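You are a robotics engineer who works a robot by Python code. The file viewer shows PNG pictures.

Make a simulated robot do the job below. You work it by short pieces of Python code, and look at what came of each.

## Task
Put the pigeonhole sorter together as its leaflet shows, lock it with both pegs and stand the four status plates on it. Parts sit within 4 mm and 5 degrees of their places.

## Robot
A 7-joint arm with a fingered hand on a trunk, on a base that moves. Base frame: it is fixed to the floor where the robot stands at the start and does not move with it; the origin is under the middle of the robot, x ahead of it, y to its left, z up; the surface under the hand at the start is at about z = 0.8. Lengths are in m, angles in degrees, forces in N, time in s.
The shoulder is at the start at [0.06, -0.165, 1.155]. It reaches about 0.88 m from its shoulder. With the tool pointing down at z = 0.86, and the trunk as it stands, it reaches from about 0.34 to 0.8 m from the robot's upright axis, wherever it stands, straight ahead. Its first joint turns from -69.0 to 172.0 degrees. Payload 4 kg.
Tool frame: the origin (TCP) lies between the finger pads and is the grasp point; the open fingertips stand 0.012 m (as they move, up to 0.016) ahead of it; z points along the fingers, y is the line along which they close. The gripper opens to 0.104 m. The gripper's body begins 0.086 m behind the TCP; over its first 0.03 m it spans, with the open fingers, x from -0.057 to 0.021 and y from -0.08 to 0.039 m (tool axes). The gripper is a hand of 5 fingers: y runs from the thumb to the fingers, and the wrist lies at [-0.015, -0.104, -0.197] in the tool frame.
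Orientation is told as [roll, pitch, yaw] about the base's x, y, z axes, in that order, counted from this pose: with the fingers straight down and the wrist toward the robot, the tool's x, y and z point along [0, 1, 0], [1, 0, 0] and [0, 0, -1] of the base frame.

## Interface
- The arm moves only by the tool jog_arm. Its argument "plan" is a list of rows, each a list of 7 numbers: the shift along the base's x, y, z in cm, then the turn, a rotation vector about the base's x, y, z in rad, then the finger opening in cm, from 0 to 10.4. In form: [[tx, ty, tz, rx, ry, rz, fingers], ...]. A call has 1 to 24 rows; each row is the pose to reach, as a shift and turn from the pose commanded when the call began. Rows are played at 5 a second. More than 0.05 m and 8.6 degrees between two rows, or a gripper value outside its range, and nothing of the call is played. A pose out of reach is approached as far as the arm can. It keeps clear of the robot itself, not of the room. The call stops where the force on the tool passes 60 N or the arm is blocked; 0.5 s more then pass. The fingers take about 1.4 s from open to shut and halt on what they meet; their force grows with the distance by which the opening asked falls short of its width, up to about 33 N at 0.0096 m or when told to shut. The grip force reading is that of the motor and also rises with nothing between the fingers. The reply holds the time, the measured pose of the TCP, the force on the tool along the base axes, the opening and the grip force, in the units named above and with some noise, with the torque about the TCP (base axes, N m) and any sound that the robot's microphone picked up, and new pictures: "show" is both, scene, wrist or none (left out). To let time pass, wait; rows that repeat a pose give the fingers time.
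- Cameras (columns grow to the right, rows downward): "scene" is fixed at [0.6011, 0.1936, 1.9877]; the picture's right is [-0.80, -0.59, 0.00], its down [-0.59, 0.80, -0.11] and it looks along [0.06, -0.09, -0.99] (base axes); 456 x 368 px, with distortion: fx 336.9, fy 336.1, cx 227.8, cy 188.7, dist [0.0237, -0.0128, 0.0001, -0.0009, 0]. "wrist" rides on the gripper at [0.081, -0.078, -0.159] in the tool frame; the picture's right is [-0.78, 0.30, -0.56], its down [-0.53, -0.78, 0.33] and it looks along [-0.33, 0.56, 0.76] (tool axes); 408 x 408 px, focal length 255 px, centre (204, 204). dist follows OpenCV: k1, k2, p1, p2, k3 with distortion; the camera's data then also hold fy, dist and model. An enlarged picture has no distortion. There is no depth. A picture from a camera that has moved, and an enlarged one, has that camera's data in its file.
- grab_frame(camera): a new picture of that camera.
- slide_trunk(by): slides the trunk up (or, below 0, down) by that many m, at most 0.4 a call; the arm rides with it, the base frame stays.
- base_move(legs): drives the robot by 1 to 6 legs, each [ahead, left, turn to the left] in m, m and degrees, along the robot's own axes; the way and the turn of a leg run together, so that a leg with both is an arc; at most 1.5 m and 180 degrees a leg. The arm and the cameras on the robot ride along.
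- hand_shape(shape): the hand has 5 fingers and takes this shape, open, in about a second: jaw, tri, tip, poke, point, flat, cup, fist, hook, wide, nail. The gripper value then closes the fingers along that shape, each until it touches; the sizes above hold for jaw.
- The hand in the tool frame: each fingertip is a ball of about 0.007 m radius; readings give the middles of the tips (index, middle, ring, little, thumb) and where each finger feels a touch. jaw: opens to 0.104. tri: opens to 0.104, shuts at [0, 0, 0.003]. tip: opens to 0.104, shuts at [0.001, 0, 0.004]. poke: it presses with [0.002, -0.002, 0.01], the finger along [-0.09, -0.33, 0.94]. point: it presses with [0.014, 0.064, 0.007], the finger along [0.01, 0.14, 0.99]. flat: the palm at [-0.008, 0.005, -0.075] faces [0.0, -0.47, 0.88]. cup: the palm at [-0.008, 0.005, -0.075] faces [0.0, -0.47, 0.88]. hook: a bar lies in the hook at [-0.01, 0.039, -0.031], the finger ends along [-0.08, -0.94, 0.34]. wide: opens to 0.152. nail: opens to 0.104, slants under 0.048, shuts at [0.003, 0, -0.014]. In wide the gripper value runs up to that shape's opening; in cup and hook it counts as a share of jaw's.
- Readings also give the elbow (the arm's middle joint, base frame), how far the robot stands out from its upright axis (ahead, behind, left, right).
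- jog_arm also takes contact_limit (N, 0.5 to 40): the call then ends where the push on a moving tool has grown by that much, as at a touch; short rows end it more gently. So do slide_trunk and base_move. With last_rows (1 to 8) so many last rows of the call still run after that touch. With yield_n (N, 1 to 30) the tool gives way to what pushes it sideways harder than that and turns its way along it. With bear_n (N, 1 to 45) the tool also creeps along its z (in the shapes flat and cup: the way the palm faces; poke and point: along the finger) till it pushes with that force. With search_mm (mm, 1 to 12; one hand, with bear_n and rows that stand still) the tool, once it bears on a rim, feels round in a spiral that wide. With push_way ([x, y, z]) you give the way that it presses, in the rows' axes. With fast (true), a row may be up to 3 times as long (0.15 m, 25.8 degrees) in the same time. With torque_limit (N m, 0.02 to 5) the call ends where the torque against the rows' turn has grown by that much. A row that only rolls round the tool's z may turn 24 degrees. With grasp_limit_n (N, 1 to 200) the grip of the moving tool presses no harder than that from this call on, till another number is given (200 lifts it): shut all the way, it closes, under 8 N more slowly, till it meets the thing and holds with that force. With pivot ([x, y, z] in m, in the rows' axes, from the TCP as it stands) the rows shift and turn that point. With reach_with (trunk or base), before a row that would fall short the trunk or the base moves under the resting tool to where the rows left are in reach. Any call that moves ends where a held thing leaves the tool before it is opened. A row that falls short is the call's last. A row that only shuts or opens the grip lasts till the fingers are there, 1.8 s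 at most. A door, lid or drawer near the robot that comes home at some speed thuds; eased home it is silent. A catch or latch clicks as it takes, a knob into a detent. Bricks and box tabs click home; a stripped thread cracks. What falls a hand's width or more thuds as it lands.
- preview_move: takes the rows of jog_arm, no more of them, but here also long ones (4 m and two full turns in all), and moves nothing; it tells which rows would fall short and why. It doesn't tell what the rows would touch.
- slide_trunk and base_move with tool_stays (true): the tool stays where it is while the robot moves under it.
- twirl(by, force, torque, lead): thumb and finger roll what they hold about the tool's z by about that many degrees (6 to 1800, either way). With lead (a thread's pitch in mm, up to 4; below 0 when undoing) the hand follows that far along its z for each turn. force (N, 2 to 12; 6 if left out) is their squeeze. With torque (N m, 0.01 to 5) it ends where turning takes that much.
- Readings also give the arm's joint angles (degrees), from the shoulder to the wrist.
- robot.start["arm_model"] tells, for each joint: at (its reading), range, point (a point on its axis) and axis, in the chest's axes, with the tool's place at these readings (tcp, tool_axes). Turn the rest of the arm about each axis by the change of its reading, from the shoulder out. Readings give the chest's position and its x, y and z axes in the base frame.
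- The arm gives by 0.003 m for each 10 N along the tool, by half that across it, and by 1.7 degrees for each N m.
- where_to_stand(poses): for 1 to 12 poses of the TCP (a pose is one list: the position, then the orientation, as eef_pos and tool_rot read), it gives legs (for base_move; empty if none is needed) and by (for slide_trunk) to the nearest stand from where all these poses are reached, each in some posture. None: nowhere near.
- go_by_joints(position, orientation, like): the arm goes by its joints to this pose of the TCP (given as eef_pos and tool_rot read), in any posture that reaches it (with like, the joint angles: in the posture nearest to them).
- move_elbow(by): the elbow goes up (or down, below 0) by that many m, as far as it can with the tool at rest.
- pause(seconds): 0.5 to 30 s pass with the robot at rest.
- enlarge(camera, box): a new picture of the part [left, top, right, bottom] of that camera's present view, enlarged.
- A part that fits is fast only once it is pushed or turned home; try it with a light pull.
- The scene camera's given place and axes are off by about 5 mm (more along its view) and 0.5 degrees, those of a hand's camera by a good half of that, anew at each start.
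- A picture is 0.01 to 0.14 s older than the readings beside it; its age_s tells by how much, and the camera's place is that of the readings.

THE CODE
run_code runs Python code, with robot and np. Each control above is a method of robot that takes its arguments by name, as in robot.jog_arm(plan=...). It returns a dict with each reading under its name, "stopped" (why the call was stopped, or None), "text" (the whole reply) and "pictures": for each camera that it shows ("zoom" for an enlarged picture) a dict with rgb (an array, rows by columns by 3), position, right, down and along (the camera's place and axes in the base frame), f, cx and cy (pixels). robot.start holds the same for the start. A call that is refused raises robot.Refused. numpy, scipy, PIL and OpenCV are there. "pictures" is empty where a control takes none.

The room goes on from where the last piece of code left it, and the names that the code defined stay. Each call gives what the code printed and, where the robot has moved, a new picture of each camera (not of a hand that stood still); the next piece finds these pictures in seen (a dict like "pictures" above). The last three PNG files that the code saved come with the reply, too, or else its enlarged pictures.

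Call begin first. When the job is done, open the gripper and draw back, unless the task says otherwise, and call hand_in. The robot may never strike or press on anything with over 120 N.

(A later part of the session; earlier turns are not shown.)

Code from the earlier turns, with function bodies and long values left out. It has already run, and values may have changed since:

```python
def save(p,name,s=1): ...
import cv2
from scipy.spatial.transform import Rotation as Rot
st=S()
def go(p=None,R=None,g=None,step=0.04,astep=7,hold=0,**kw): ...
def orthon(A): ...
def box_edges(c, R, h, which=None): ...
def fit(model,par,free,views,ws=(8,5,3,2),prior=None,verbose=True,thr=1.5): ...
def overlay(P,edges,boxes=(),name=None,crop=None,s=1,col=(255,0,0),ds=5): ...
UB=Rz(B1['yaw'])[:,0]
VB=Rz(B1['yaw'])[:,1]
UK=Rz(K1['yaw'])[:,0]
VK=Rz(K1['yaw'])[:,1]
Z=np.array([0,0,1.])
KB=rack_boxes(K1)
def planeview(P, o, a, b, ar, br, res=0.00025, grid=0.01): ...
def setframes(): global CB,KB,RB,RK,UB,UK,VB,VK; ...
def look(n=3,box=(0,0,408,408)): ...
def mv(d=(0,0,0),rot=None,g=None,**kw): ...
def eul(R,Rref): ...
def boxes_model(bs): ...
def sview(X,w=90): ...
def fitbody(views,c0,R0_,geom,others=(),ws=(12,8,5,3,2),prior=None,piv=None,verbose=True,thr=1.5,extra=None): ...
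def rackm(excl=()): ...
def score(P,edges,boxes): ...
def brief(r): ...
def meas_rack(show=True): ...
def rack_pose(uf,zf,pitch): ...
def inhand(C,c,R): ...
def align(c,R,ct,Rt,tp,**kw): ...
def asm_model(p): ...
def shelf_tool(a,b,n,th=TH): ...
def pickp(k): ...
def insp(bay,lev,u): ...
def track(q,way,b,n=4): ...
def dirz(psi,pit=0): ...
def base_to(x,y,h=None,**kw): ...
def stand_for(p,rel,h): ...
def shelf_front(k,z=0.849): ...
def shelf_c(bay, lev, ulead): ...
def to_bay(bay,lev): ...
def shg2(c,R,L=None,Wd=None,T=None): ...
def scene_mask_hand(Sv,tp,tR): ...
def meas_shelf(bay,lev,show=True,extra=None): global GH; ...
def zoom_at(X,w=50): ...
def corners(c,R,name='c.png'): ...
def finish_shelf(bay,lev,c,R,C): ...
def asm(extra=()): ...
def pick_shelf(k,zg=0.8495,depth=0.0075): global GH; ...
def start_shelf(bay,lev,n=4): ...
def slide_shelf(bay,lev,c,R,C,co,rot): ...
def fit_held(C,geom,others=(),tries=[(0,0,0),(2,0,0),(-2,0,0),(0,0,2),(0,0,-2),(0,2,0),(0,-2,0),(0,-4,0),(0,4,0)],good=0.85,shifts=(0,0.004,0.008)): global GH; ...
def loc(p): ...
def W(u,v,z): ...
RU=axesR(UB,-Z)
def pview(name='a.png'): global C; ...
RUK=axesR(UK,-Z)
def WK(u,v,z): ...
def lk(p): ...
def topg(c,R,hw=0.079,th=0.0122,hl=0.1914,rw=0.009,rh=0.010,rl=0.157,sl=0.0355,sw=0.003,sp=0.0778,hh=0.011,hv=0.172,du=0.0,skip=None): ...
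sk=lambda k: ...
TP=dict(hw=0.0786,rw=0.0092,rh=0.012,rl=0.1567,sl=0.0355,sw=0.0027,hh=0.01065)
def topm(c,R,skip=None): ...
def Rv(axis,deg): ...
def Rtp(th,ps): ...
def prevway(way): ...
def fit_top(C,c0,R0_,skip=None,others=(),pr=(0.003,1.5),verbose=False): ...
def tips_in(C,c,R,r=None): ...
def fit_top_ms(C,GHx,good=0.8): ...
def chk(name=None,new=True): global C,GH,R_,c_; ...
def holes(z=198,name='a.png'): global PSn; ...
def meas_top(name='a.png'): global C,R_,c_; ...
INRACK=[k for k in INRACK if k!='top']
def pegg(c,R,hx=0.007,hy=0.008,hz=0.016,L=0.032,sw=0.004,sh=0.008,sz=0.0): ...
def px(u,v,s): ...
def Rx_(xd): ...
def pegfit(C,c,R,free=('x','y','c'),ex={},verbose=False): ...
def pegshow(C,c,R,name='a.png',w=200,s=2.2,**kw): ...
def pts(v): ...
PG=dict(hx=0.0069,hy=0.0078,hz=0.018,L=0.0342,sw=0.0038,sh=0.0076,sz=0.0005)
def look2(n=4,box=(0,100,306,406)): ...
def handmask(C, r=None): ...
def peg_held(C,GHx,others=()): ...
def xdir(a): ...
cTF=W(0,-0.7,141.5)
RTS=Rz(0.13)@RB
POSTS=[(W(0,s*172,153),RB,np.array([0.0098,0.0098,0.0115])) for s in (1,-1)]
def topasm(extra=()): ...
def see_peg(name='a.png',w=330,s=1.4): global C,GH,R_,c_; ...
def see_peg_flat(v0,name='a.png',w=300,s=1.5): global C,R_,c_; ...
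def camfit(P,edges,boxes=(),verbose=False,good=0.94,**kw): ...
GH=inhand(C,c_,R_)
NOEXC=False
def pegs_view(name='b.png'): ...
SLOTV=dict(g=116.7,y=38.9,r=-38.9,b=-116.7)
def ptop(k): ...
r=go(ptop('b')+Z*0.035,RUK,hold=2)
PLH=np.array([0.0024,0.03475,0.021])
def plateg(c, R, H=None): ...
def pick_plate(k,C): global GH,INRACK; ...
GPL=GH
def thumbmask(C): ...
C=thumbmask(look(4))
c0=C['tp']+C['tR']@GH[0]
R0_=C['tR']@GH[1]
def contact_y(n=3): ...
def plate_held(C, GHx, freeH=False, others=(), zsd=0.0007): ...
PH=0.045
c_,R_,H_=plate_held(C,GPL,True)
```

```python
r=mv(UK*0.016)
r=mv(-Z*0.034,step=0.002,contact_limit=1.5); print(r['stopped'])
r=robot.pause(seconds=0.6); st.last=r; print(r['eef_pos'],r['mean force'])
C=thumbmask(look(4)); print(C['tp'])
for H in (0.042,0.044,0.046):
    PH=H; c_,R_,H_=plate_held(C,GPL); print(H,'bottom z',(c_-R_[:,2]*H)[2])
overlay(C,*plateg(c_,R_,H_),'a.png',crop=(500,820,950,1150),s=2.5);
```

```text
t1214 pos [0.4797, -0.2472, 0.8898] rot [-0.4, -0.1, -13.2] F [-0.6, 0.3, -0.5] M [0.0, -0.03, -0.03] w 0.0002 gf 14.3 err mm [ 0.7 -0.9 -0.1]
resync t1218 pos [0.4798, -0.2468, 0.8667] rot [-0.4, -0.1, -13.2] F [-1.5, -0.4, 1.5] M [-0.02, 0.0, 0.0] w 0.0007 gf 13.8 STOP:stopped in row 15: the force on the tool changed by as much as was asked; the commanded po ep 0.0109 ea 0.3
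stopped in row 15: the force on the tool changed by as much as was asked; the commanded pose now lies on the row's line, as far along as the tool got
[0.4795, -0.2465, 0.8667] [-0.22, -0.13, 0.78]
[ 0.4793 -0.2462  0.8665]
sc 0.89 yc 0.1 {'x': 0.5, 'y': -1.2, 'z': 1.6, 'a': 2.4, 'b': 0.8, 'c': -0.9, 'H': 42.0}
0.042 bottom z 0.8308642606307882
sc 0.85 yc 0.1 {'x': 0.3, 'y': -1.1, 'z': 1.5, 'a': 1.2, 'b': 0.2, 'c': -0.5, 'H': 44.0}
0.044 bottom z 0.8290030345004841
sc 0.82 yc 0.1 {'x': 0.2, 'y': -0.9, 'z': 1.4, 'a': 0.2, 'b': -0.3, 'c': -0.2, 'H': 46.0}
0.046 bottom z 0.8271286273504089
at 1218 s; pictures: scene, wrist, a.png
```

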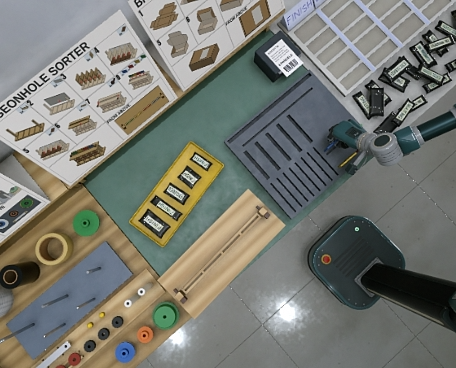

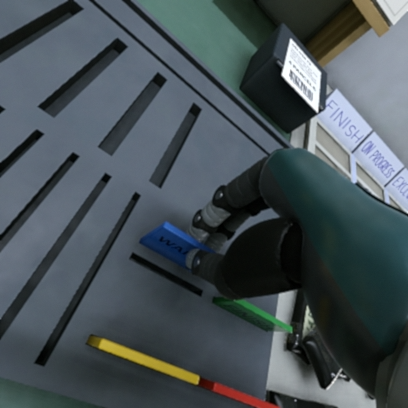

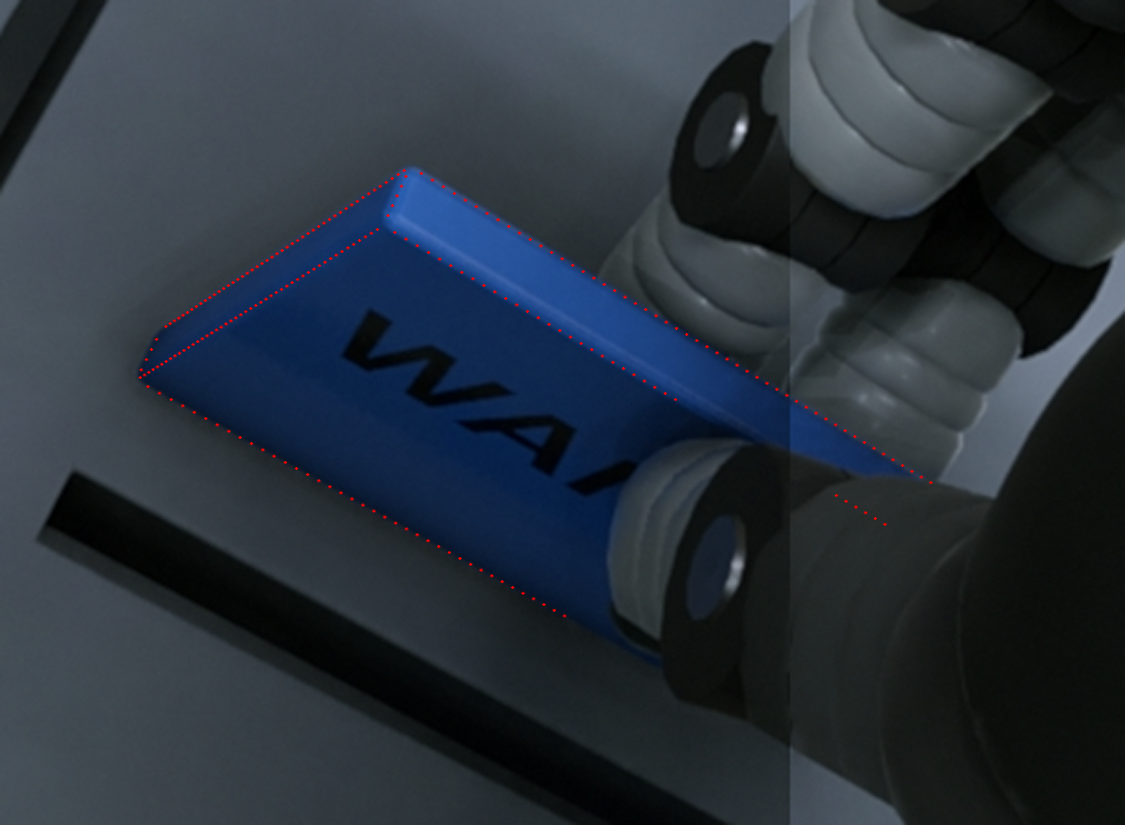

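```python
PH=0.046; GPL=(np.array([0,0,-0.0066]),GPL[1]); GH=inhand(C,c_,R_)
def to_sorter(k):
    r=mv(Z*0.05,step=0.012); r=go([0.46,-0.20,1.09],RU,step=0.03)
    bx,by,bh=st.last['robot x, y, heading']; d=W(0,SLOTV[k],0)-st.p; d=VK*(d@VK)
    r=base_to(bx+d[0],by+d[1])
    r=go(W(0,SLOTV[k]-0.7,225),RU,step=0.015); r=go(W(0,SLOTV[k]-0.7,201),RU,step=0.008,hold=2); print(r['joint angles'])
PLACED=[]
PEGB=[b_ for v in (172,-172) for b_ in pegg(W(-16.9,v,141.5),RB,**PG)[1]]
def see_plate(k,name='a.png'):
    global C,c_,R_,GH
    C=look(4); hb=plateg(C['tp']+C['tR']@GH[0],C['tR']@GH[1])[1]
    C=camfit(C,*topasm(hb+PEGB+PLACED),verbose=True); thumbmask(C)
    c_,R_,_=plate_held(C,GPL,others=topasm()[1]); GH=inhand(C,c_,R_)
    bt=c_-R_[:,2]*PH; print('  bottom',loc(bt),'target v',SLOTV[k]-0.7,'ends u',[loc(bt+R_[:,1]*s*0.0347)[0] for s in (1,-1)],'rot',eul(R_,RTS),'tcp',loc(C['tp']))
    e_,b_=topasm(PEGB+PLACED); e2,b2=plateg(c_,R_)
    overlay(C,e_+e2,b_+b2,name,crop=(440,760,960,1160),s=2.2)
def slot_pose(k,zb): return cTF+RTS@np.array([0,SLOTV[k]/1000,0.012+zb/1000+PH]),RTS
to_sorter('b'); see_plate('b')
r=align(c_,R_,*slot_pose('b',2),C['tp'],step=0.002,contact_limit=1.5,hold=2); see_plate('b')
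```

```text
t1220 pos [0.4794, -0.2463, 0.9145] rot [-0.4, -0.1, -13.2] F [0.9, 0.4, -0.9] M [0.0, 0.0, -0.01] w 0.0007 gf 14.2 err mm [-0.4  0.5 -2.2]
t1222 pos [0.4584, -0.1995, 1.089] rot [0.0, -0.1, -8.6] F [-0.1, 0.0, -1.1] M [-0.01, 0.0, 0.05] w 0.0006 gf 13.9 err mm [-1.6  0.5 -1. ]
t1224 pos [0.5398, 0.1577, 1.0897] rot [0.1, -0.2, -8.3] F [0.7, -0.7, -0.8] M [0.04, 0.01, -0.04] w 0.0006 gf 14.0 [0.0347, 0.3087, -10.0] [105.2, 42.2, -104.0, 120.3, -119.5, 73.8, -97.1] [0.0406, 0.3049, 1.2676]
t1226 pos [0.5505, 0.1541, 1.0514] rot [0.0, -0.2, -8.3] F [0.3, -0.7, -0.9] M [0.01, -0.01, 0.02] w 0.0006 gf 13.9 err mm [-0.6  0.7 -0.2]
t1227 pos [0.5518, 0.155, 1.0281] rot [0.0, -0.1, -8.3] F [-0.05, -0.68, -0.17] M [-0.03, -0.01, -0.02] w 0.0006 gf 14.3 err mm [0.7 1.6 0.5]
[98.1, 41.4, -107.4, 117.8, -128.5, 69.7, -94.7]
cam score 1.00 [ 1.4 -0.7 -0.9]
sc 0.84 yc -0.5 {'x': 0.9, 'y': -0.8, 'z': 1.2, 'a': 7.6, 'b': 1.3, 'c': -1.7, 'H': 46.0}
  bottom [  -6.5 -114.2  161.9] target v -117.4 ends u [np.float64(-7.6), np.float64(-5.5)] rot [1.22 7.58 1.66] tcp [  -0.5 -115.8  202.1]
t1229 pos [0.55, 0.1522, 1.0206] rot [-1.3, -7.5, -9.8] F [-0.22, -0.23, -0.41] M [0.02, -0.02, -0.01] w 0.0006 gf 14.5 err mm [-2.1  1.4 -1.1]
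cam score 1.00 [ 0.1 -1.9  0. ]
sc 0.79 yc -0.7 {'x': 1.2, 'y': -0.8, 'z': 1.1, 'a': 8.7, 'b': 1.3, 'c': -2.1, 'H': 46.0}
  bottom [  -1.1 -116.9  155.1] target v -117.4 ends u [np.float64(-1.4), np.float64(-0.7)] rot [0.08 1.18 0.43] tcp [   0.5 -118.1  195.8]
at 1229 s; pictures: scene, wrist, a.png
```

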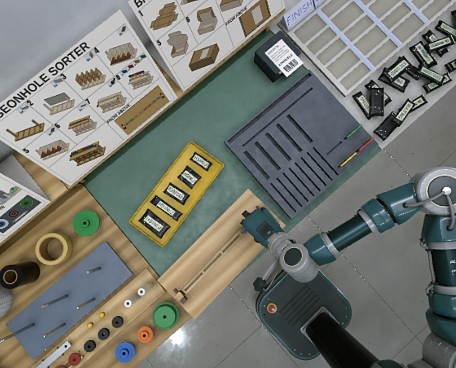

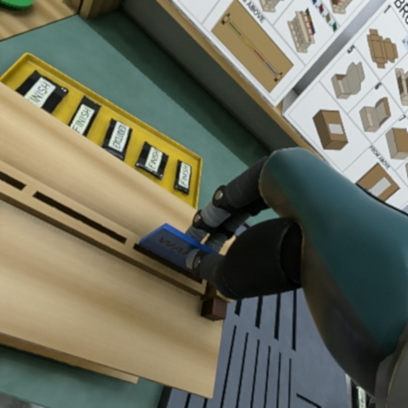

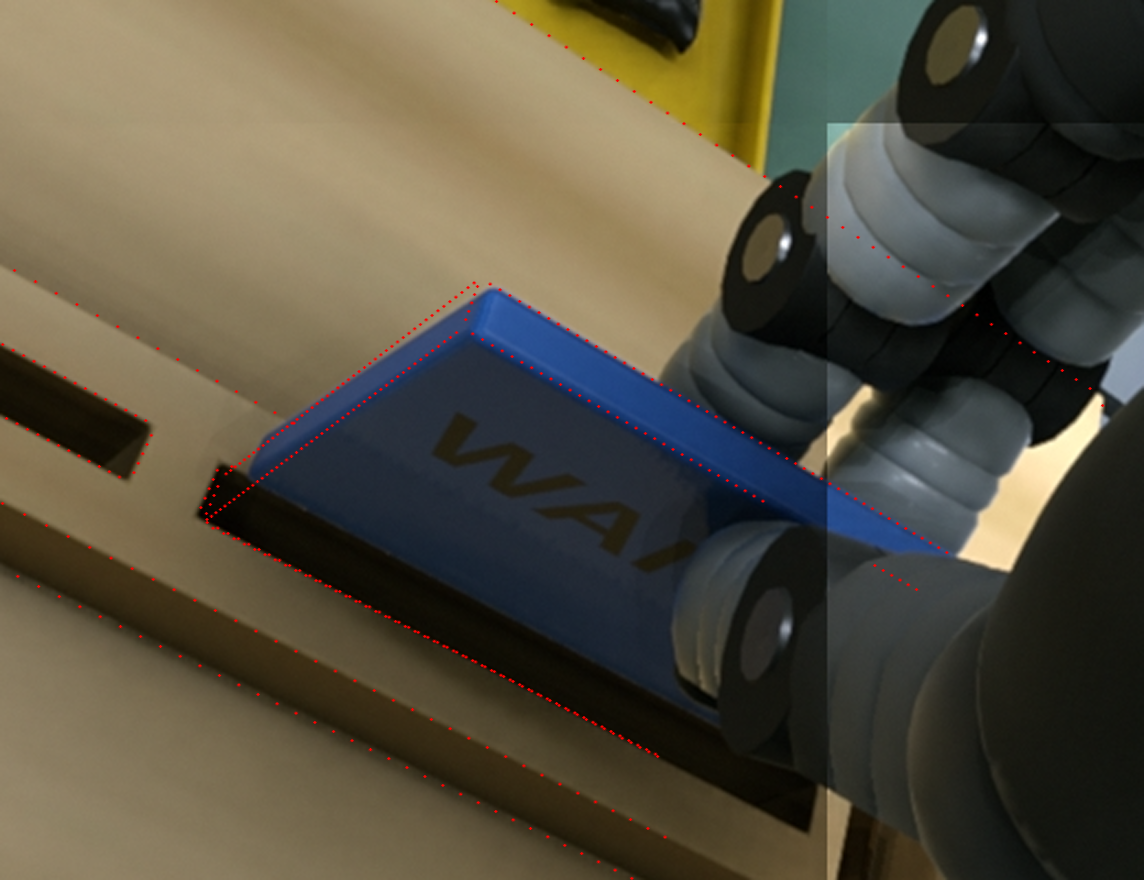

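```python
r=mv(Z*0.008); r=go(W(0,SLOTV['b']-0.7,201),RU,hold=2)
GH=(np.array([0.0002,-0.0008,-0.0052]),GPL[1])
def colmap(C,k):
    f=cv2.GaussianBlur(C['rgb'].astype(np.float32),(0,0),0.7)+3; R_,G_,B_=f[...,0],f[...,1],f[...,2]
    if k=='b': m=((B_-R_)/(B_+R_)-0.0)/0.3
    if k=='g': m=((G_-np.maximum(R_,B_))/(G_+np.maximum(R_,B_))-0.02)/0.2
    if k=='r': m=((R_-G_)/(R_+G_)-0.2)/0.25
    if k=='y': m=((G_-B_)/(G_+B_)-0.3)/0.25
    m=np.clip(m,0,1); g=m*(130+0.6*f.max(2))
    P=dict(C); P.pop('sm',None); P['rgb']=np.repeat(np.clip(g,0,255).astype(np.uint8)[...,None],3,2); return P
def see_plate(k,name='a.png',cam=True):
    global C,c_,R_,GH
    C=look(4); hb=plateg(C['tp']+C['tR']@GH[0],C['tR']@GH[1])[1]
    if cam: C=camfit(C,*topasm(hb+PEGB+PLACED),verbose=True)
    thumbmask(C); P=colmap(C,k)
    c_,R_,_=plate_held(P,GPL,others=topasm()[1] if cam else ()); GH=inhand(C,c_,R_)
    bt=c_-R_[:,2]*PH
    if cam: print('  bottom',loc(bt),'target v',SLOTV[k]-0.7,'ends u',[float(loc(bt+R_[:,1]*s*0.0347)[0]) for s in (1,-1)],'rot',eul(R_,RTS),'tcp',loc(C['tp']))
    e_,b_=topasm(PEGB+PLACED) if cam else ([],[]); e2,b2=plateg(c_,R_)
    a=overlay(C,e_+e2,b_+b2,None,crop=(460,820,880,1160),s=1.9); a2=overlay(P,e2,b_+b2,None,crop=(460,820,880,1160),s=1.9)
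    save(np.hstack([a,a2]),name)
see_plate('b')
```

```text
t1229 pos [0.5514, 0.1537, 1.0295] rot [-1.3, -7.5, -9.8] F [0.1, -0.2, -1.1] M [-0.04, 0.01, -0.02] w 0.0003 gf 14.2 err mm [-0.7  2.9 -0.2]
t1230 pos [0.5503, 0.1557, 1.026] rot [0.1, 0.2, -8.1] F [0.35, 0.45, -0.54] M [0.0, 0.02, 0.02] w 0.0003 gf 13.9 err mm [-0.8  2.3 -1.6]
cam score 1.00 [-0.1 -1.1  0.3]
sc 0.84 yc -0.3 {'x': 0.3, 'y': -0.3, 'z': 0.4, 'a': 1.4, 'b': -0.0, 'c': -1.6, 'H': 46.0}
  bottom [  -2.5 -116.   161.4] target v -117.4 ends u [-3.6, -1.5] rot [0.02 1.64 1.61] tcp [  -0.9 -116.4  201.2]
at 1230 s; pictures: scene, wrist, a.png
```

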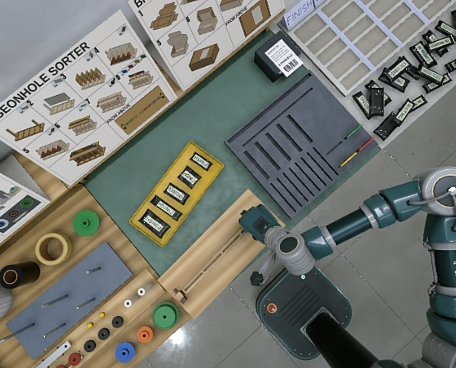

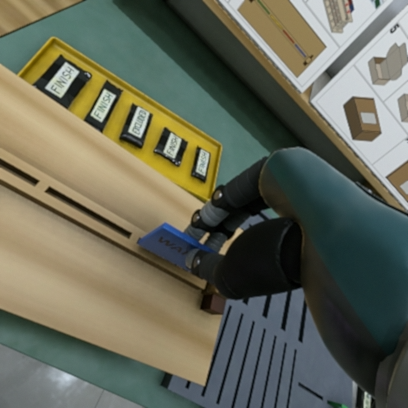

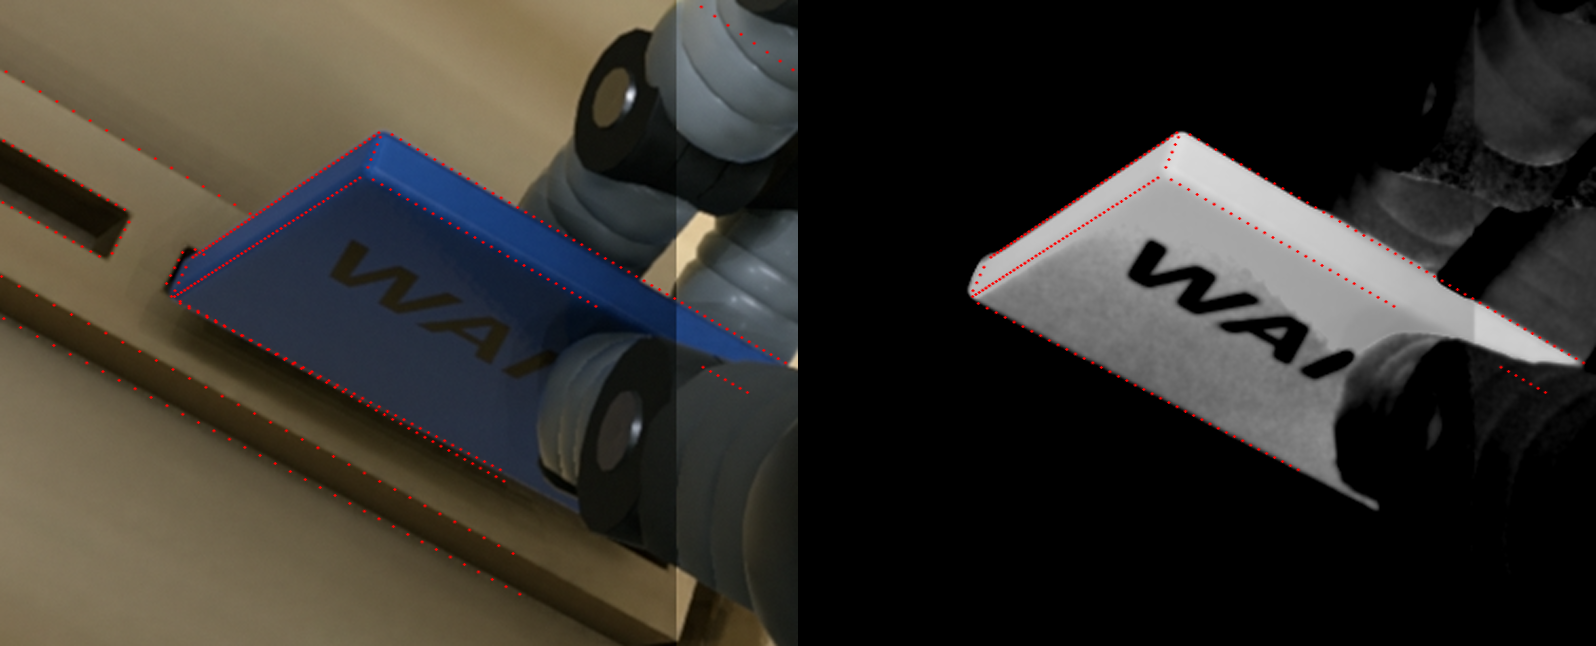

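```python
Cw=look(4); hb=plateg(Cw['tp']+Cw['tR']@GH[0],Cw['tR']@GH[1])[1]
keys=['rh','rw','sw','sl']
def g_(c,R,**k):
    pp=dict(TP); pp.update(k); return topg(c,R,skip=lambda k:k[2]>=0,**pp)
c2,R2,ex=fitbody([Cw],cTF,RTS,g_,hb+PEGB+POSTS,extra={k:TP[k] for k in keys},prior=dict(x=0.003,y=0.003,z=0.003,a=1,b=1,c=1),ws=(12,8,5,3,2)); print(loc(c2),eul(R2,RTS))
overlay(Cw,*[x+y for x,y in zip(g_(c2,R2,**ex),([],hb+PEGB+POSTS))],'a.png',crop=(0,600,900,1400),s=1.4);
```

```text
n 586 med 0.13 x=0.0005(0.0001) y=0.0015(0.0001) z=0.0002(0.0003) a=0.1896(0.1162) b=0.0917(0.1202) c=0.0302(0.0425) rh=0.0116(0.0002) rw=0.0098(0.0000) sw=0.0030(0.0000) sl=0.0354(0.0001)
[  0.2   0.9 141.7] [0.17 0.12 0.03]
at 1230 s; pictures: a.png
```

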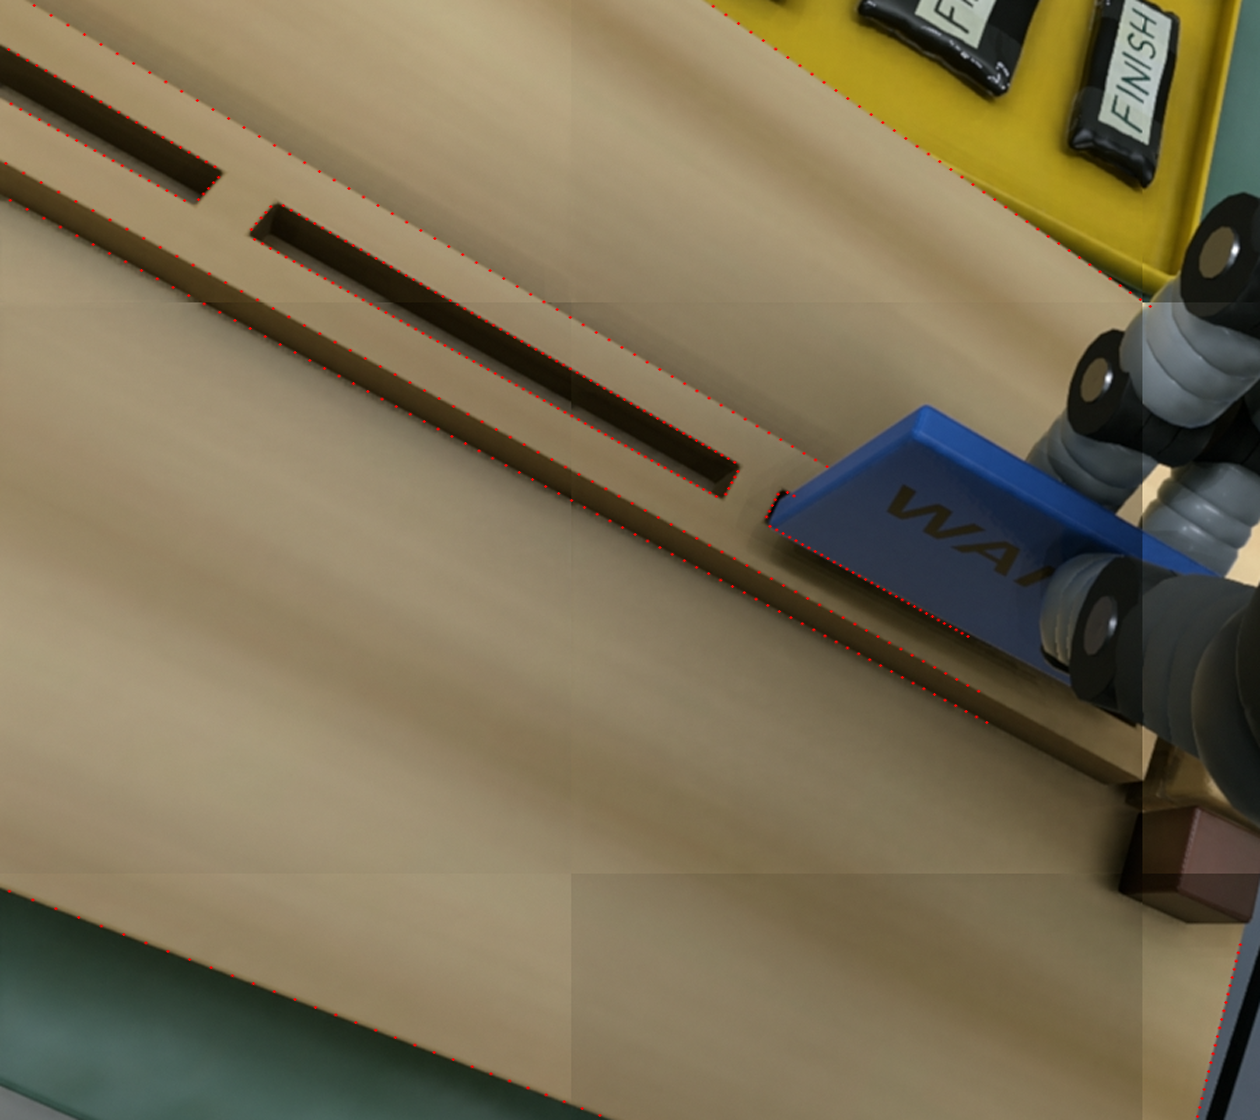

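```python
TP.update(rw=0.0099)
def aim(k,zb=1.5,n=3):
    for it in range(n):
        r=align(c_,R_,*slot_pose(k,zb),C['tp'],step=0.002,contact_limit=1.5,hold=2); see_plate(k)
        bt=c_-R_[:,2]*PH; er=RTS.T@(bt-cTF)*1000-[0,SLOTV[k],12+zb]; ya=eul(R_,RTS)[2]; print('  err',er.round(2),ya)
        if abs(er[0])+abs(ya)*0.6<0.6 and abs(er[1])<0.6: return True
    return False
aim('b')
```

```text
t1232 pos [0.5512, 0.153, 1.0202] rot [0.3, -1.5, -10.0] F [0.73, 0.0, -0.02] M [-0.02, 0.03, -0.01] w 0.0003 gf 14.1 err mm [-1.3  1.3 -1. ]
cam score 0.99 [ 0.6  0.  -1.1]
sc 0.85 yc -0.3 {'x': 0.3, 'y': -0.3, 'z': 0.4, 'a': 1.5, 'b': -0.2, 'c': -1.4, 'H': 46.0}
  bottom [   0.3 -117.4  154.2] target v -117.4 ends u [0.4, 0.2] rot [ 0.07  0.04 -0.31] tcp [   0.8 -117.8  194.1]
  err [ 0.05 -0.01 -0.77] -0.31
at 1232 s; pictures: scene, wrist, a.png
```

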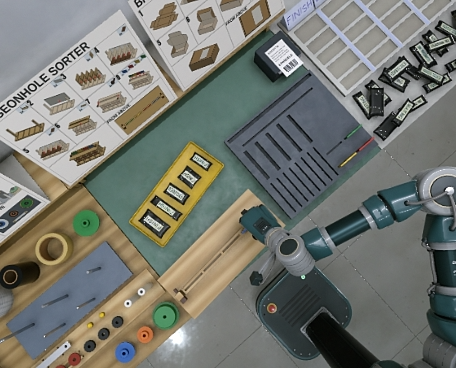

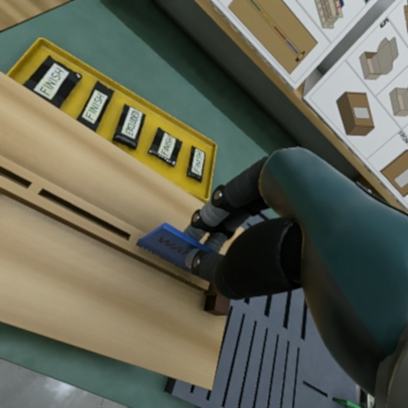

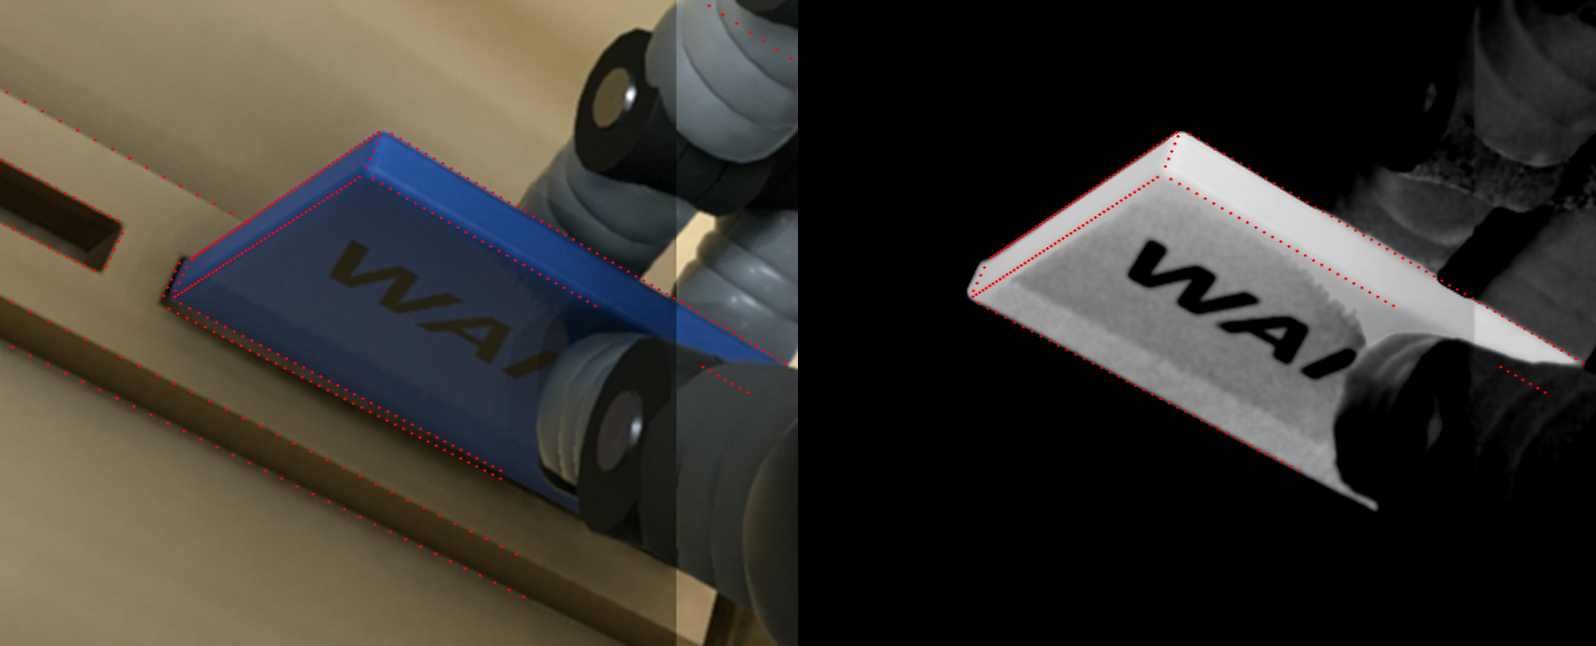

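```python
r=mv(-Z*0.016,step=0.001,contact_limit=2); print(r['stopped'])
see_plate('b')
```

```text
resync t1233 pos [0.5514, 0.1532, 1.0167] rot [0.3, -1.5, -10.0] F [0.1, 1.1, 0.6] M [0.03, 0.03, 0.01] w 0.0003 gf 13.8 STOP:stopped in row 6: the force on the tool changed by as much as was asked; the commanded pos ep 0.0116 ea 0.3
stopped in row 6: the force on the tool changed by as much as was asked; the commanded pose now lies on the row's line, as far along as the tool got
cam score 0.97 [-0.3 -0.6 -1. ]
sc 0.87 yc -0.3 {'x': 0.3, 'y': -0.3, 'z': 0.5, 'a': 2.0, 'b': -0.7, 'c': -1.7, 'H': 46.0}
  bottom [  -0.3 -118.5  151.7] target v -117.4 ends u [-0.3, -0.2] rot [-0.47  0.51 -0.03] tcp [   0.5 -118.6  191.5]
at 1233 s; pictures: scene, wrist, a.png
```

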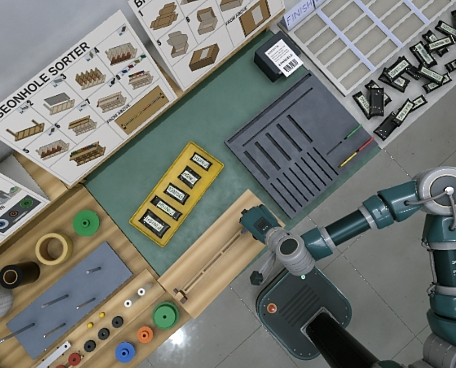

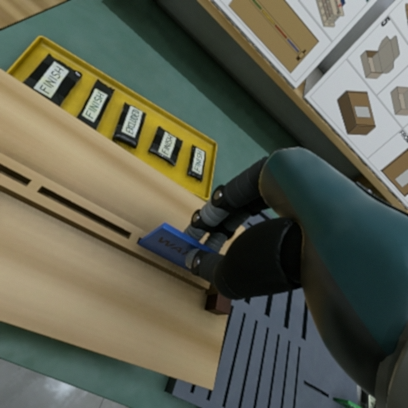

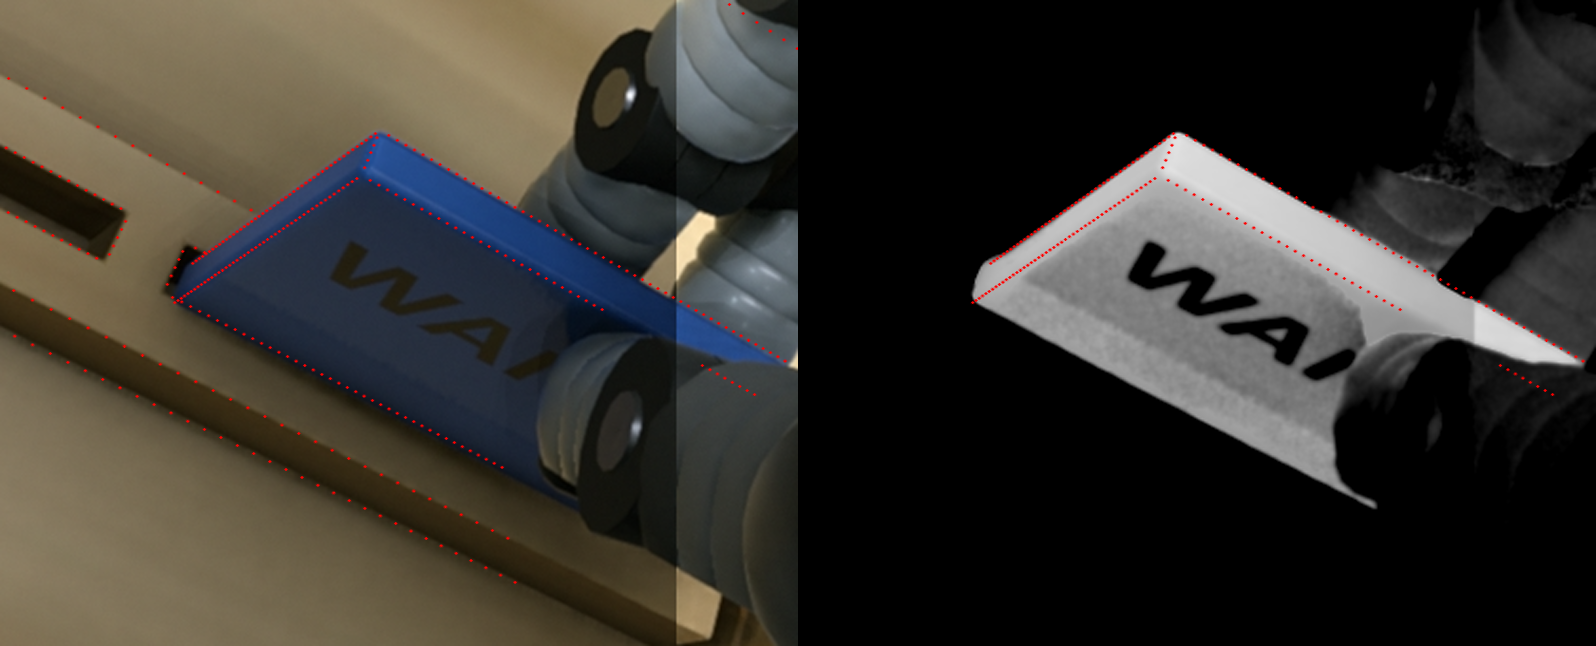

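```python
PH=0.0445
r=mv(Z*0.0015); see_plate('b'); aim('b',1.0)
r=mv(-Z*0.016,step=0.001,contact_limit=2); print(r['stopped'])
see_plate('b')
```

```text
t1234 pos [0.55, 0.1532, 1.0196] rot [0.3, -1.5, -10.0] F [-0.3, 0.4, 0.4] M [-0.03, 0.01, 0.01] w 0.0003 gf 14.3 err mm [-1.4  0.   1.4]
cam score 0.97 [-0.5 -1.1 -0.2]
sc 0.86 yc -0.3 {'x': -0.3, 'y': 0.2, 'z': -0.1, 'a': -2.6, 'b': -2.4, 'c': -0.3, 'H': 44.5}
  bottom [   2.  -119.8  154.3] target v -117.4 ends u [2.9, 1.2] rot [-2.22 -4.05 -1.45] tcp [  -0.4 -118.2  192. ]
t1234 pos [0.5521, 0.1536, 1.019] rot [2.2, 2.2, -8.7] F [0.08, 0.83, -0.46] M [-0.02, -0.02, 0.04] w 0.0007 gf 14.2 err mm [-0.3 -0.3  0.5]
cam score 0.97 [ 0.3 -0.8  0.1]
sc 0.86 yc -0.3 {'x': 0.3, 'y': -0.4, 'z': 0.5, 'a': 2.3, 'b': 0.9, 'c': -2.5, 'H': 44.5}
  bottom [  -2.2 -115.1  155.1] target v -117.4 ends u [-3.4, -0.9] rot [3.13 4.68 2.09] tcp [   1.6 -117.4  193.3]
  err [-2.42  2.3   0.57] 2.09
t1235 pos [0.5505, 0.1545, 1.019] rot [-1.0, -2.4, -10.8] F [-0.05, -0.21, 0.42] M [0.01, 0.0, 0.01] w 0.0007 gf 13.7 err mm [-1.1  0.7  0.8]
cam score 1.00 [-0.  -0.4  0.6]
sc 0.83 yc -0.3 {'x': 0.3, 'y': -0.4, 'z': 0.6, 'a': 2.3, 'b': 1.0, 'c': -2.5, 'H': 44.5}
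  bottom [  -0.5 -117.   154. ] target v -117.4 ends u [-0.6, -0.5] rot [-0.07  0.12 -0.04] tcp [   0.1 -117.2  192.5]
  err [-0.78  0.43 -0.5 ] -0.04
t1237 pos [0.5526, 0.1549, 1.0203] rot [-1.0, -2.3, -10.8] F [-0.17, 0.03, -0.2] M [-0.01, 0.01, -0.01] w 0.0007 gf 13.8 err mm [0.3 1.7 1.6]
cam score 0.99 [-0.5 -2.2 -0.6]
sc 0.83 yc -0.3 {'x': 0.3, 'y': -0.4, 'z': 0.6, 'a': 2.3, 'b': 0.9, 'c': -2.3, 'H': 44.5}
  bottom [   0.5 -117.5  155.1] target v -117.4 ends u [0.5, 0.5] rot [-0.18  0.19 -0.14] tcp [   1.2 -117.7  193.7]
  err [ 0.27 -0.1   0.61] -0.14
resync t1240 pos [0.5522, 0.1534, 1.0038] rot [-1.0, -2.2, -10.6] F [0.3, 0.2, 3.1] M [0.02, 0.03, 0.0] w 0.0011 gf 14.3 STOP:stopped in row 16: the force on the tool changed by as much as was asked; the commanded po ep 0.0012 ea 0.3
stopped in row 16: the force on the tool changed by as much as was asked; the commanded pose now lies on the row's line, as far along as the tool got
cam score 1.00 [ 0.1 -0.5  1. ]
sc 0.72 yc -0.3 {'x': 0.2, 'y': -0.2, 'z': 0.4, 'a': 0.9, 'b': -0.3, 'c': -1.7, 'H': 44.5}
  bottom [   2.2 -118.6  141.2] target v -117.4 ends u [2.5, 1.8] rot [-1.44 -1.23 -0.76] tcp [   1.8 -117.9  179.5]
at 1241 s; pictures: scene, wrist, a.png
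```

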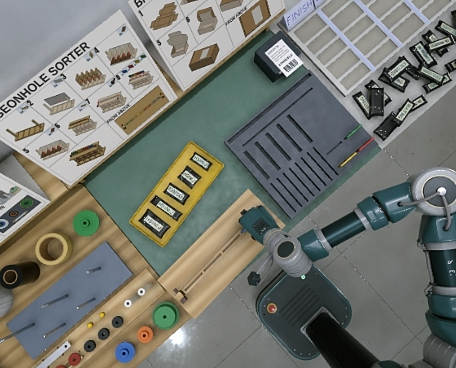

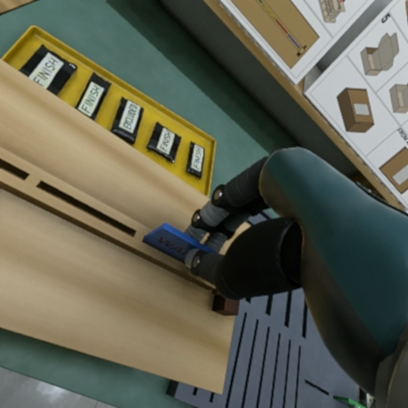

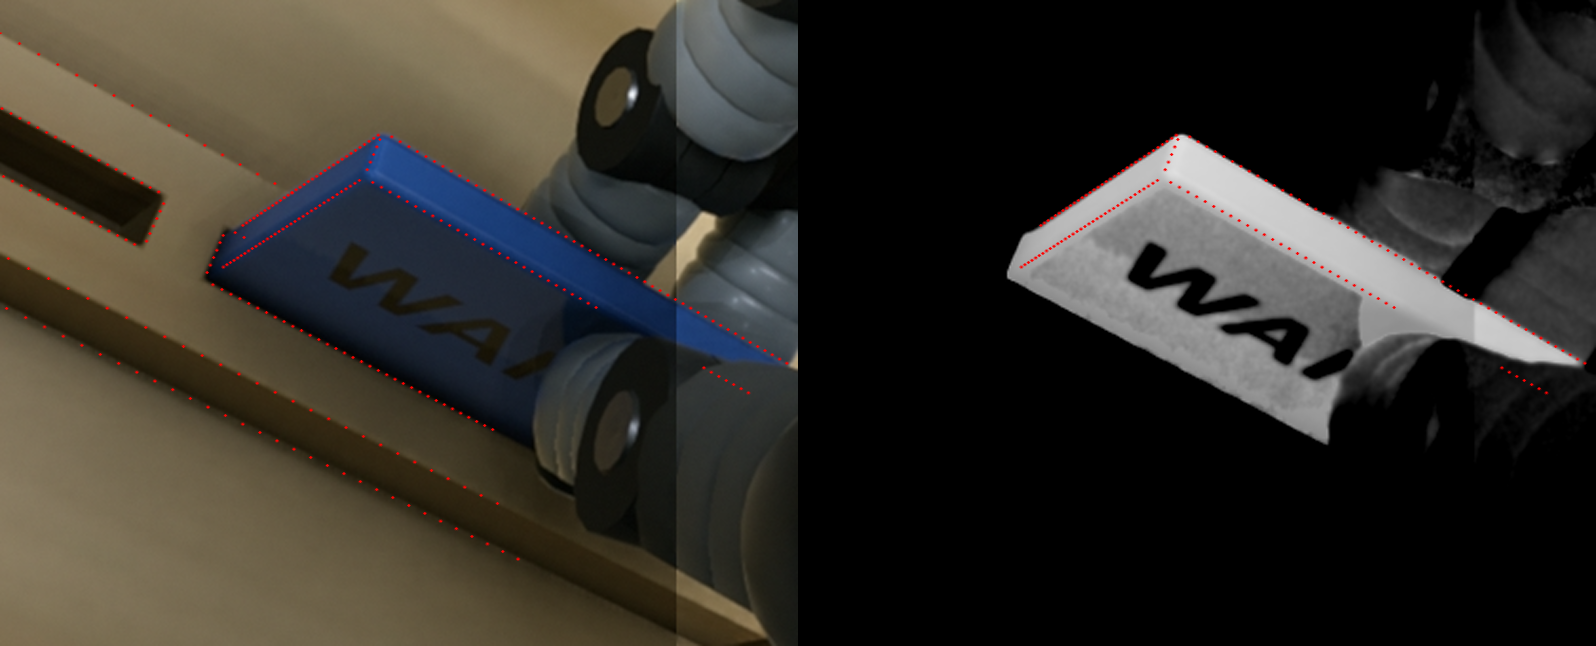

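```python
def release_plate(k):
    global NOEXC
    r=mv(Z*0.0005-UB*0.0005)
    NOEXC=True; r=go(g=2.0,hold=3); r=mv(Z*0.025,step=0.005); NOEXC=False
    r=go(st.p+Z*0.045,RU); PLACED.append(plateg(*slot_pose(k,-12))[1][0])
def see_plate(k,name='a.png',cam=True,occ=False):
    global C,c_,R_,GH
    C=look(4); hb=plateg(C['tp']+C['tR']@GH[0],C['tR']@GH[1])[1]
    if cam: C=camfit(C,*topasm(hb+PEGB+PLACED),verbose=True)
    thumbmask(C); P=colmap(C,k)
    c_,R_,_=plate_held(P,GPL,others=topasm()[1] if occ else ()); GH=inhand(C,c_,R_)
    bt=c_-R_[:,2]*PH
    if cam: print('  bottom',loc(bt),'target v',SLOTV[k]-0.7,'ends u',[float(loc(bt+R_[:,1]*s*0.0347)[0]) for s in (1,-1)],'rot',eul(R_,RTS),'tcp',loc(C['tp']))
    e_,b_=topasm(PEGB+PLACED) if cam else ([],[]); e2,b2=plateg(c_,R_)
    a=overlay(C,e_+e2,b_+b2,None,crop=(460,820,880,1160),s=1.9); a2=overlay(P,e2,b2,None,crop=(460,820,880,1160),s=1.9)
    save(np.hstack([a,a2]),name)
def to_rack(k):
    global C
    r=go([st.p[0],st.p[1],1.09],RUK,g=2.4)
    r=base_to(-0.045,-0.048)
    r=go(ptop(k)+Z*0.12,RUK); r=go(ptop(k)+Z*0.035+VK*0.0,RUK,hold=2); print(r['joint angles'])
    C=look(3)
release_plate('b')
to_rack('r')
S=sview(W(0,-100,170),62); save(planeview(S,W(0,0,186),-VB,-UB,(0.03,0.2),(-0.03,0.03),res=0.00015,grid=0.01),'b.png')
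overlay(C,*rackm(),'a.png',s=0.9);
```

```text
t1241 pos [0.5518, 0.1534, 1.004] rot [-1.1, -2.3, -10.8] F [-1.0, -0.4, -0.3] M [0.0, 0.01, 0.0] w 0.0011 gf 13.7 err mm [ 0.1 -0.1 -0.3]
t1243 pos [0.5519, 0.1537, 1.0043] rot [-1.0, -2.3, -10.8] F [-0.07, 0.13, 0.07] M [0.03, 0.01, 0.01] w 0.0183 gf 0.1 err mm [0.2 0.2 0. ]
t1244 pos [0.5518, 0.1525, 1.0316] rot [-1.0, -2.3, -10.8] F [-0.8, 0.6, 0.4] M [-0.01, -0.03, 0.02] w 0.0183 gf 0.0 err mm [ 0.1 -1.   2.3]
t1245 pos [0.5536, 0.1546, 1.0767] rot [0.2, 0.0, -8.5] F [0.5, 0.1, 0.1] M [0.01, 0.01, -0.01] w 0.0183 gf 0.1 err mm [1.9 1.1 2.4]
t1246 pos [0.5523, 0.1549, 1.0921] rot [-0.1, -0.2, -13.2] F [-0.4, 0.3, -0.7] M [-0.01, -0.03, 0.0] w 0.0219 gf 0.0 err mm [0.6 1.4 2.1]
t1249 pos [0.4655, -0.2135, 1.092] rot [-0.1, -0.2, -13.3] F [-0.1, -0.3, -0.5] M [0.0, -0.02, -0.02] w 0.0219 gf 0.1 [-0.0519, -0.0555, -10.1] [103.8, 40.9, -102.9, 117.7, -120.1, 76.6, -94.6] [-0.0444, -0.0585, 1.2712]
t1250 pos [0.3877, -0.3089, 0.9758] rot [-0.1, -0.3, -13.2] F [-0.4, 0.2, -0.6] M [-0.03, -0.02, 0.0] w 0.0219 gf 0.1 err mm [ 1.1 -0.5 -0.5]
t1252 pos [0.3866, -0.3085, 0.8893] rot [-0.1, -0.2, -13.3] F [-0.05, -0.31, 0.11] M [0.01, 0.02, 0.0] w 0.0219 gf 0.1 err mm [ 0.  -0.1 -2. ]
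[80.7, 57.6, -116.2, 122.1, -156.1, 61.0, -85.9]
at 1252 s; pictures: scene, wrist, b.png, a.png
```

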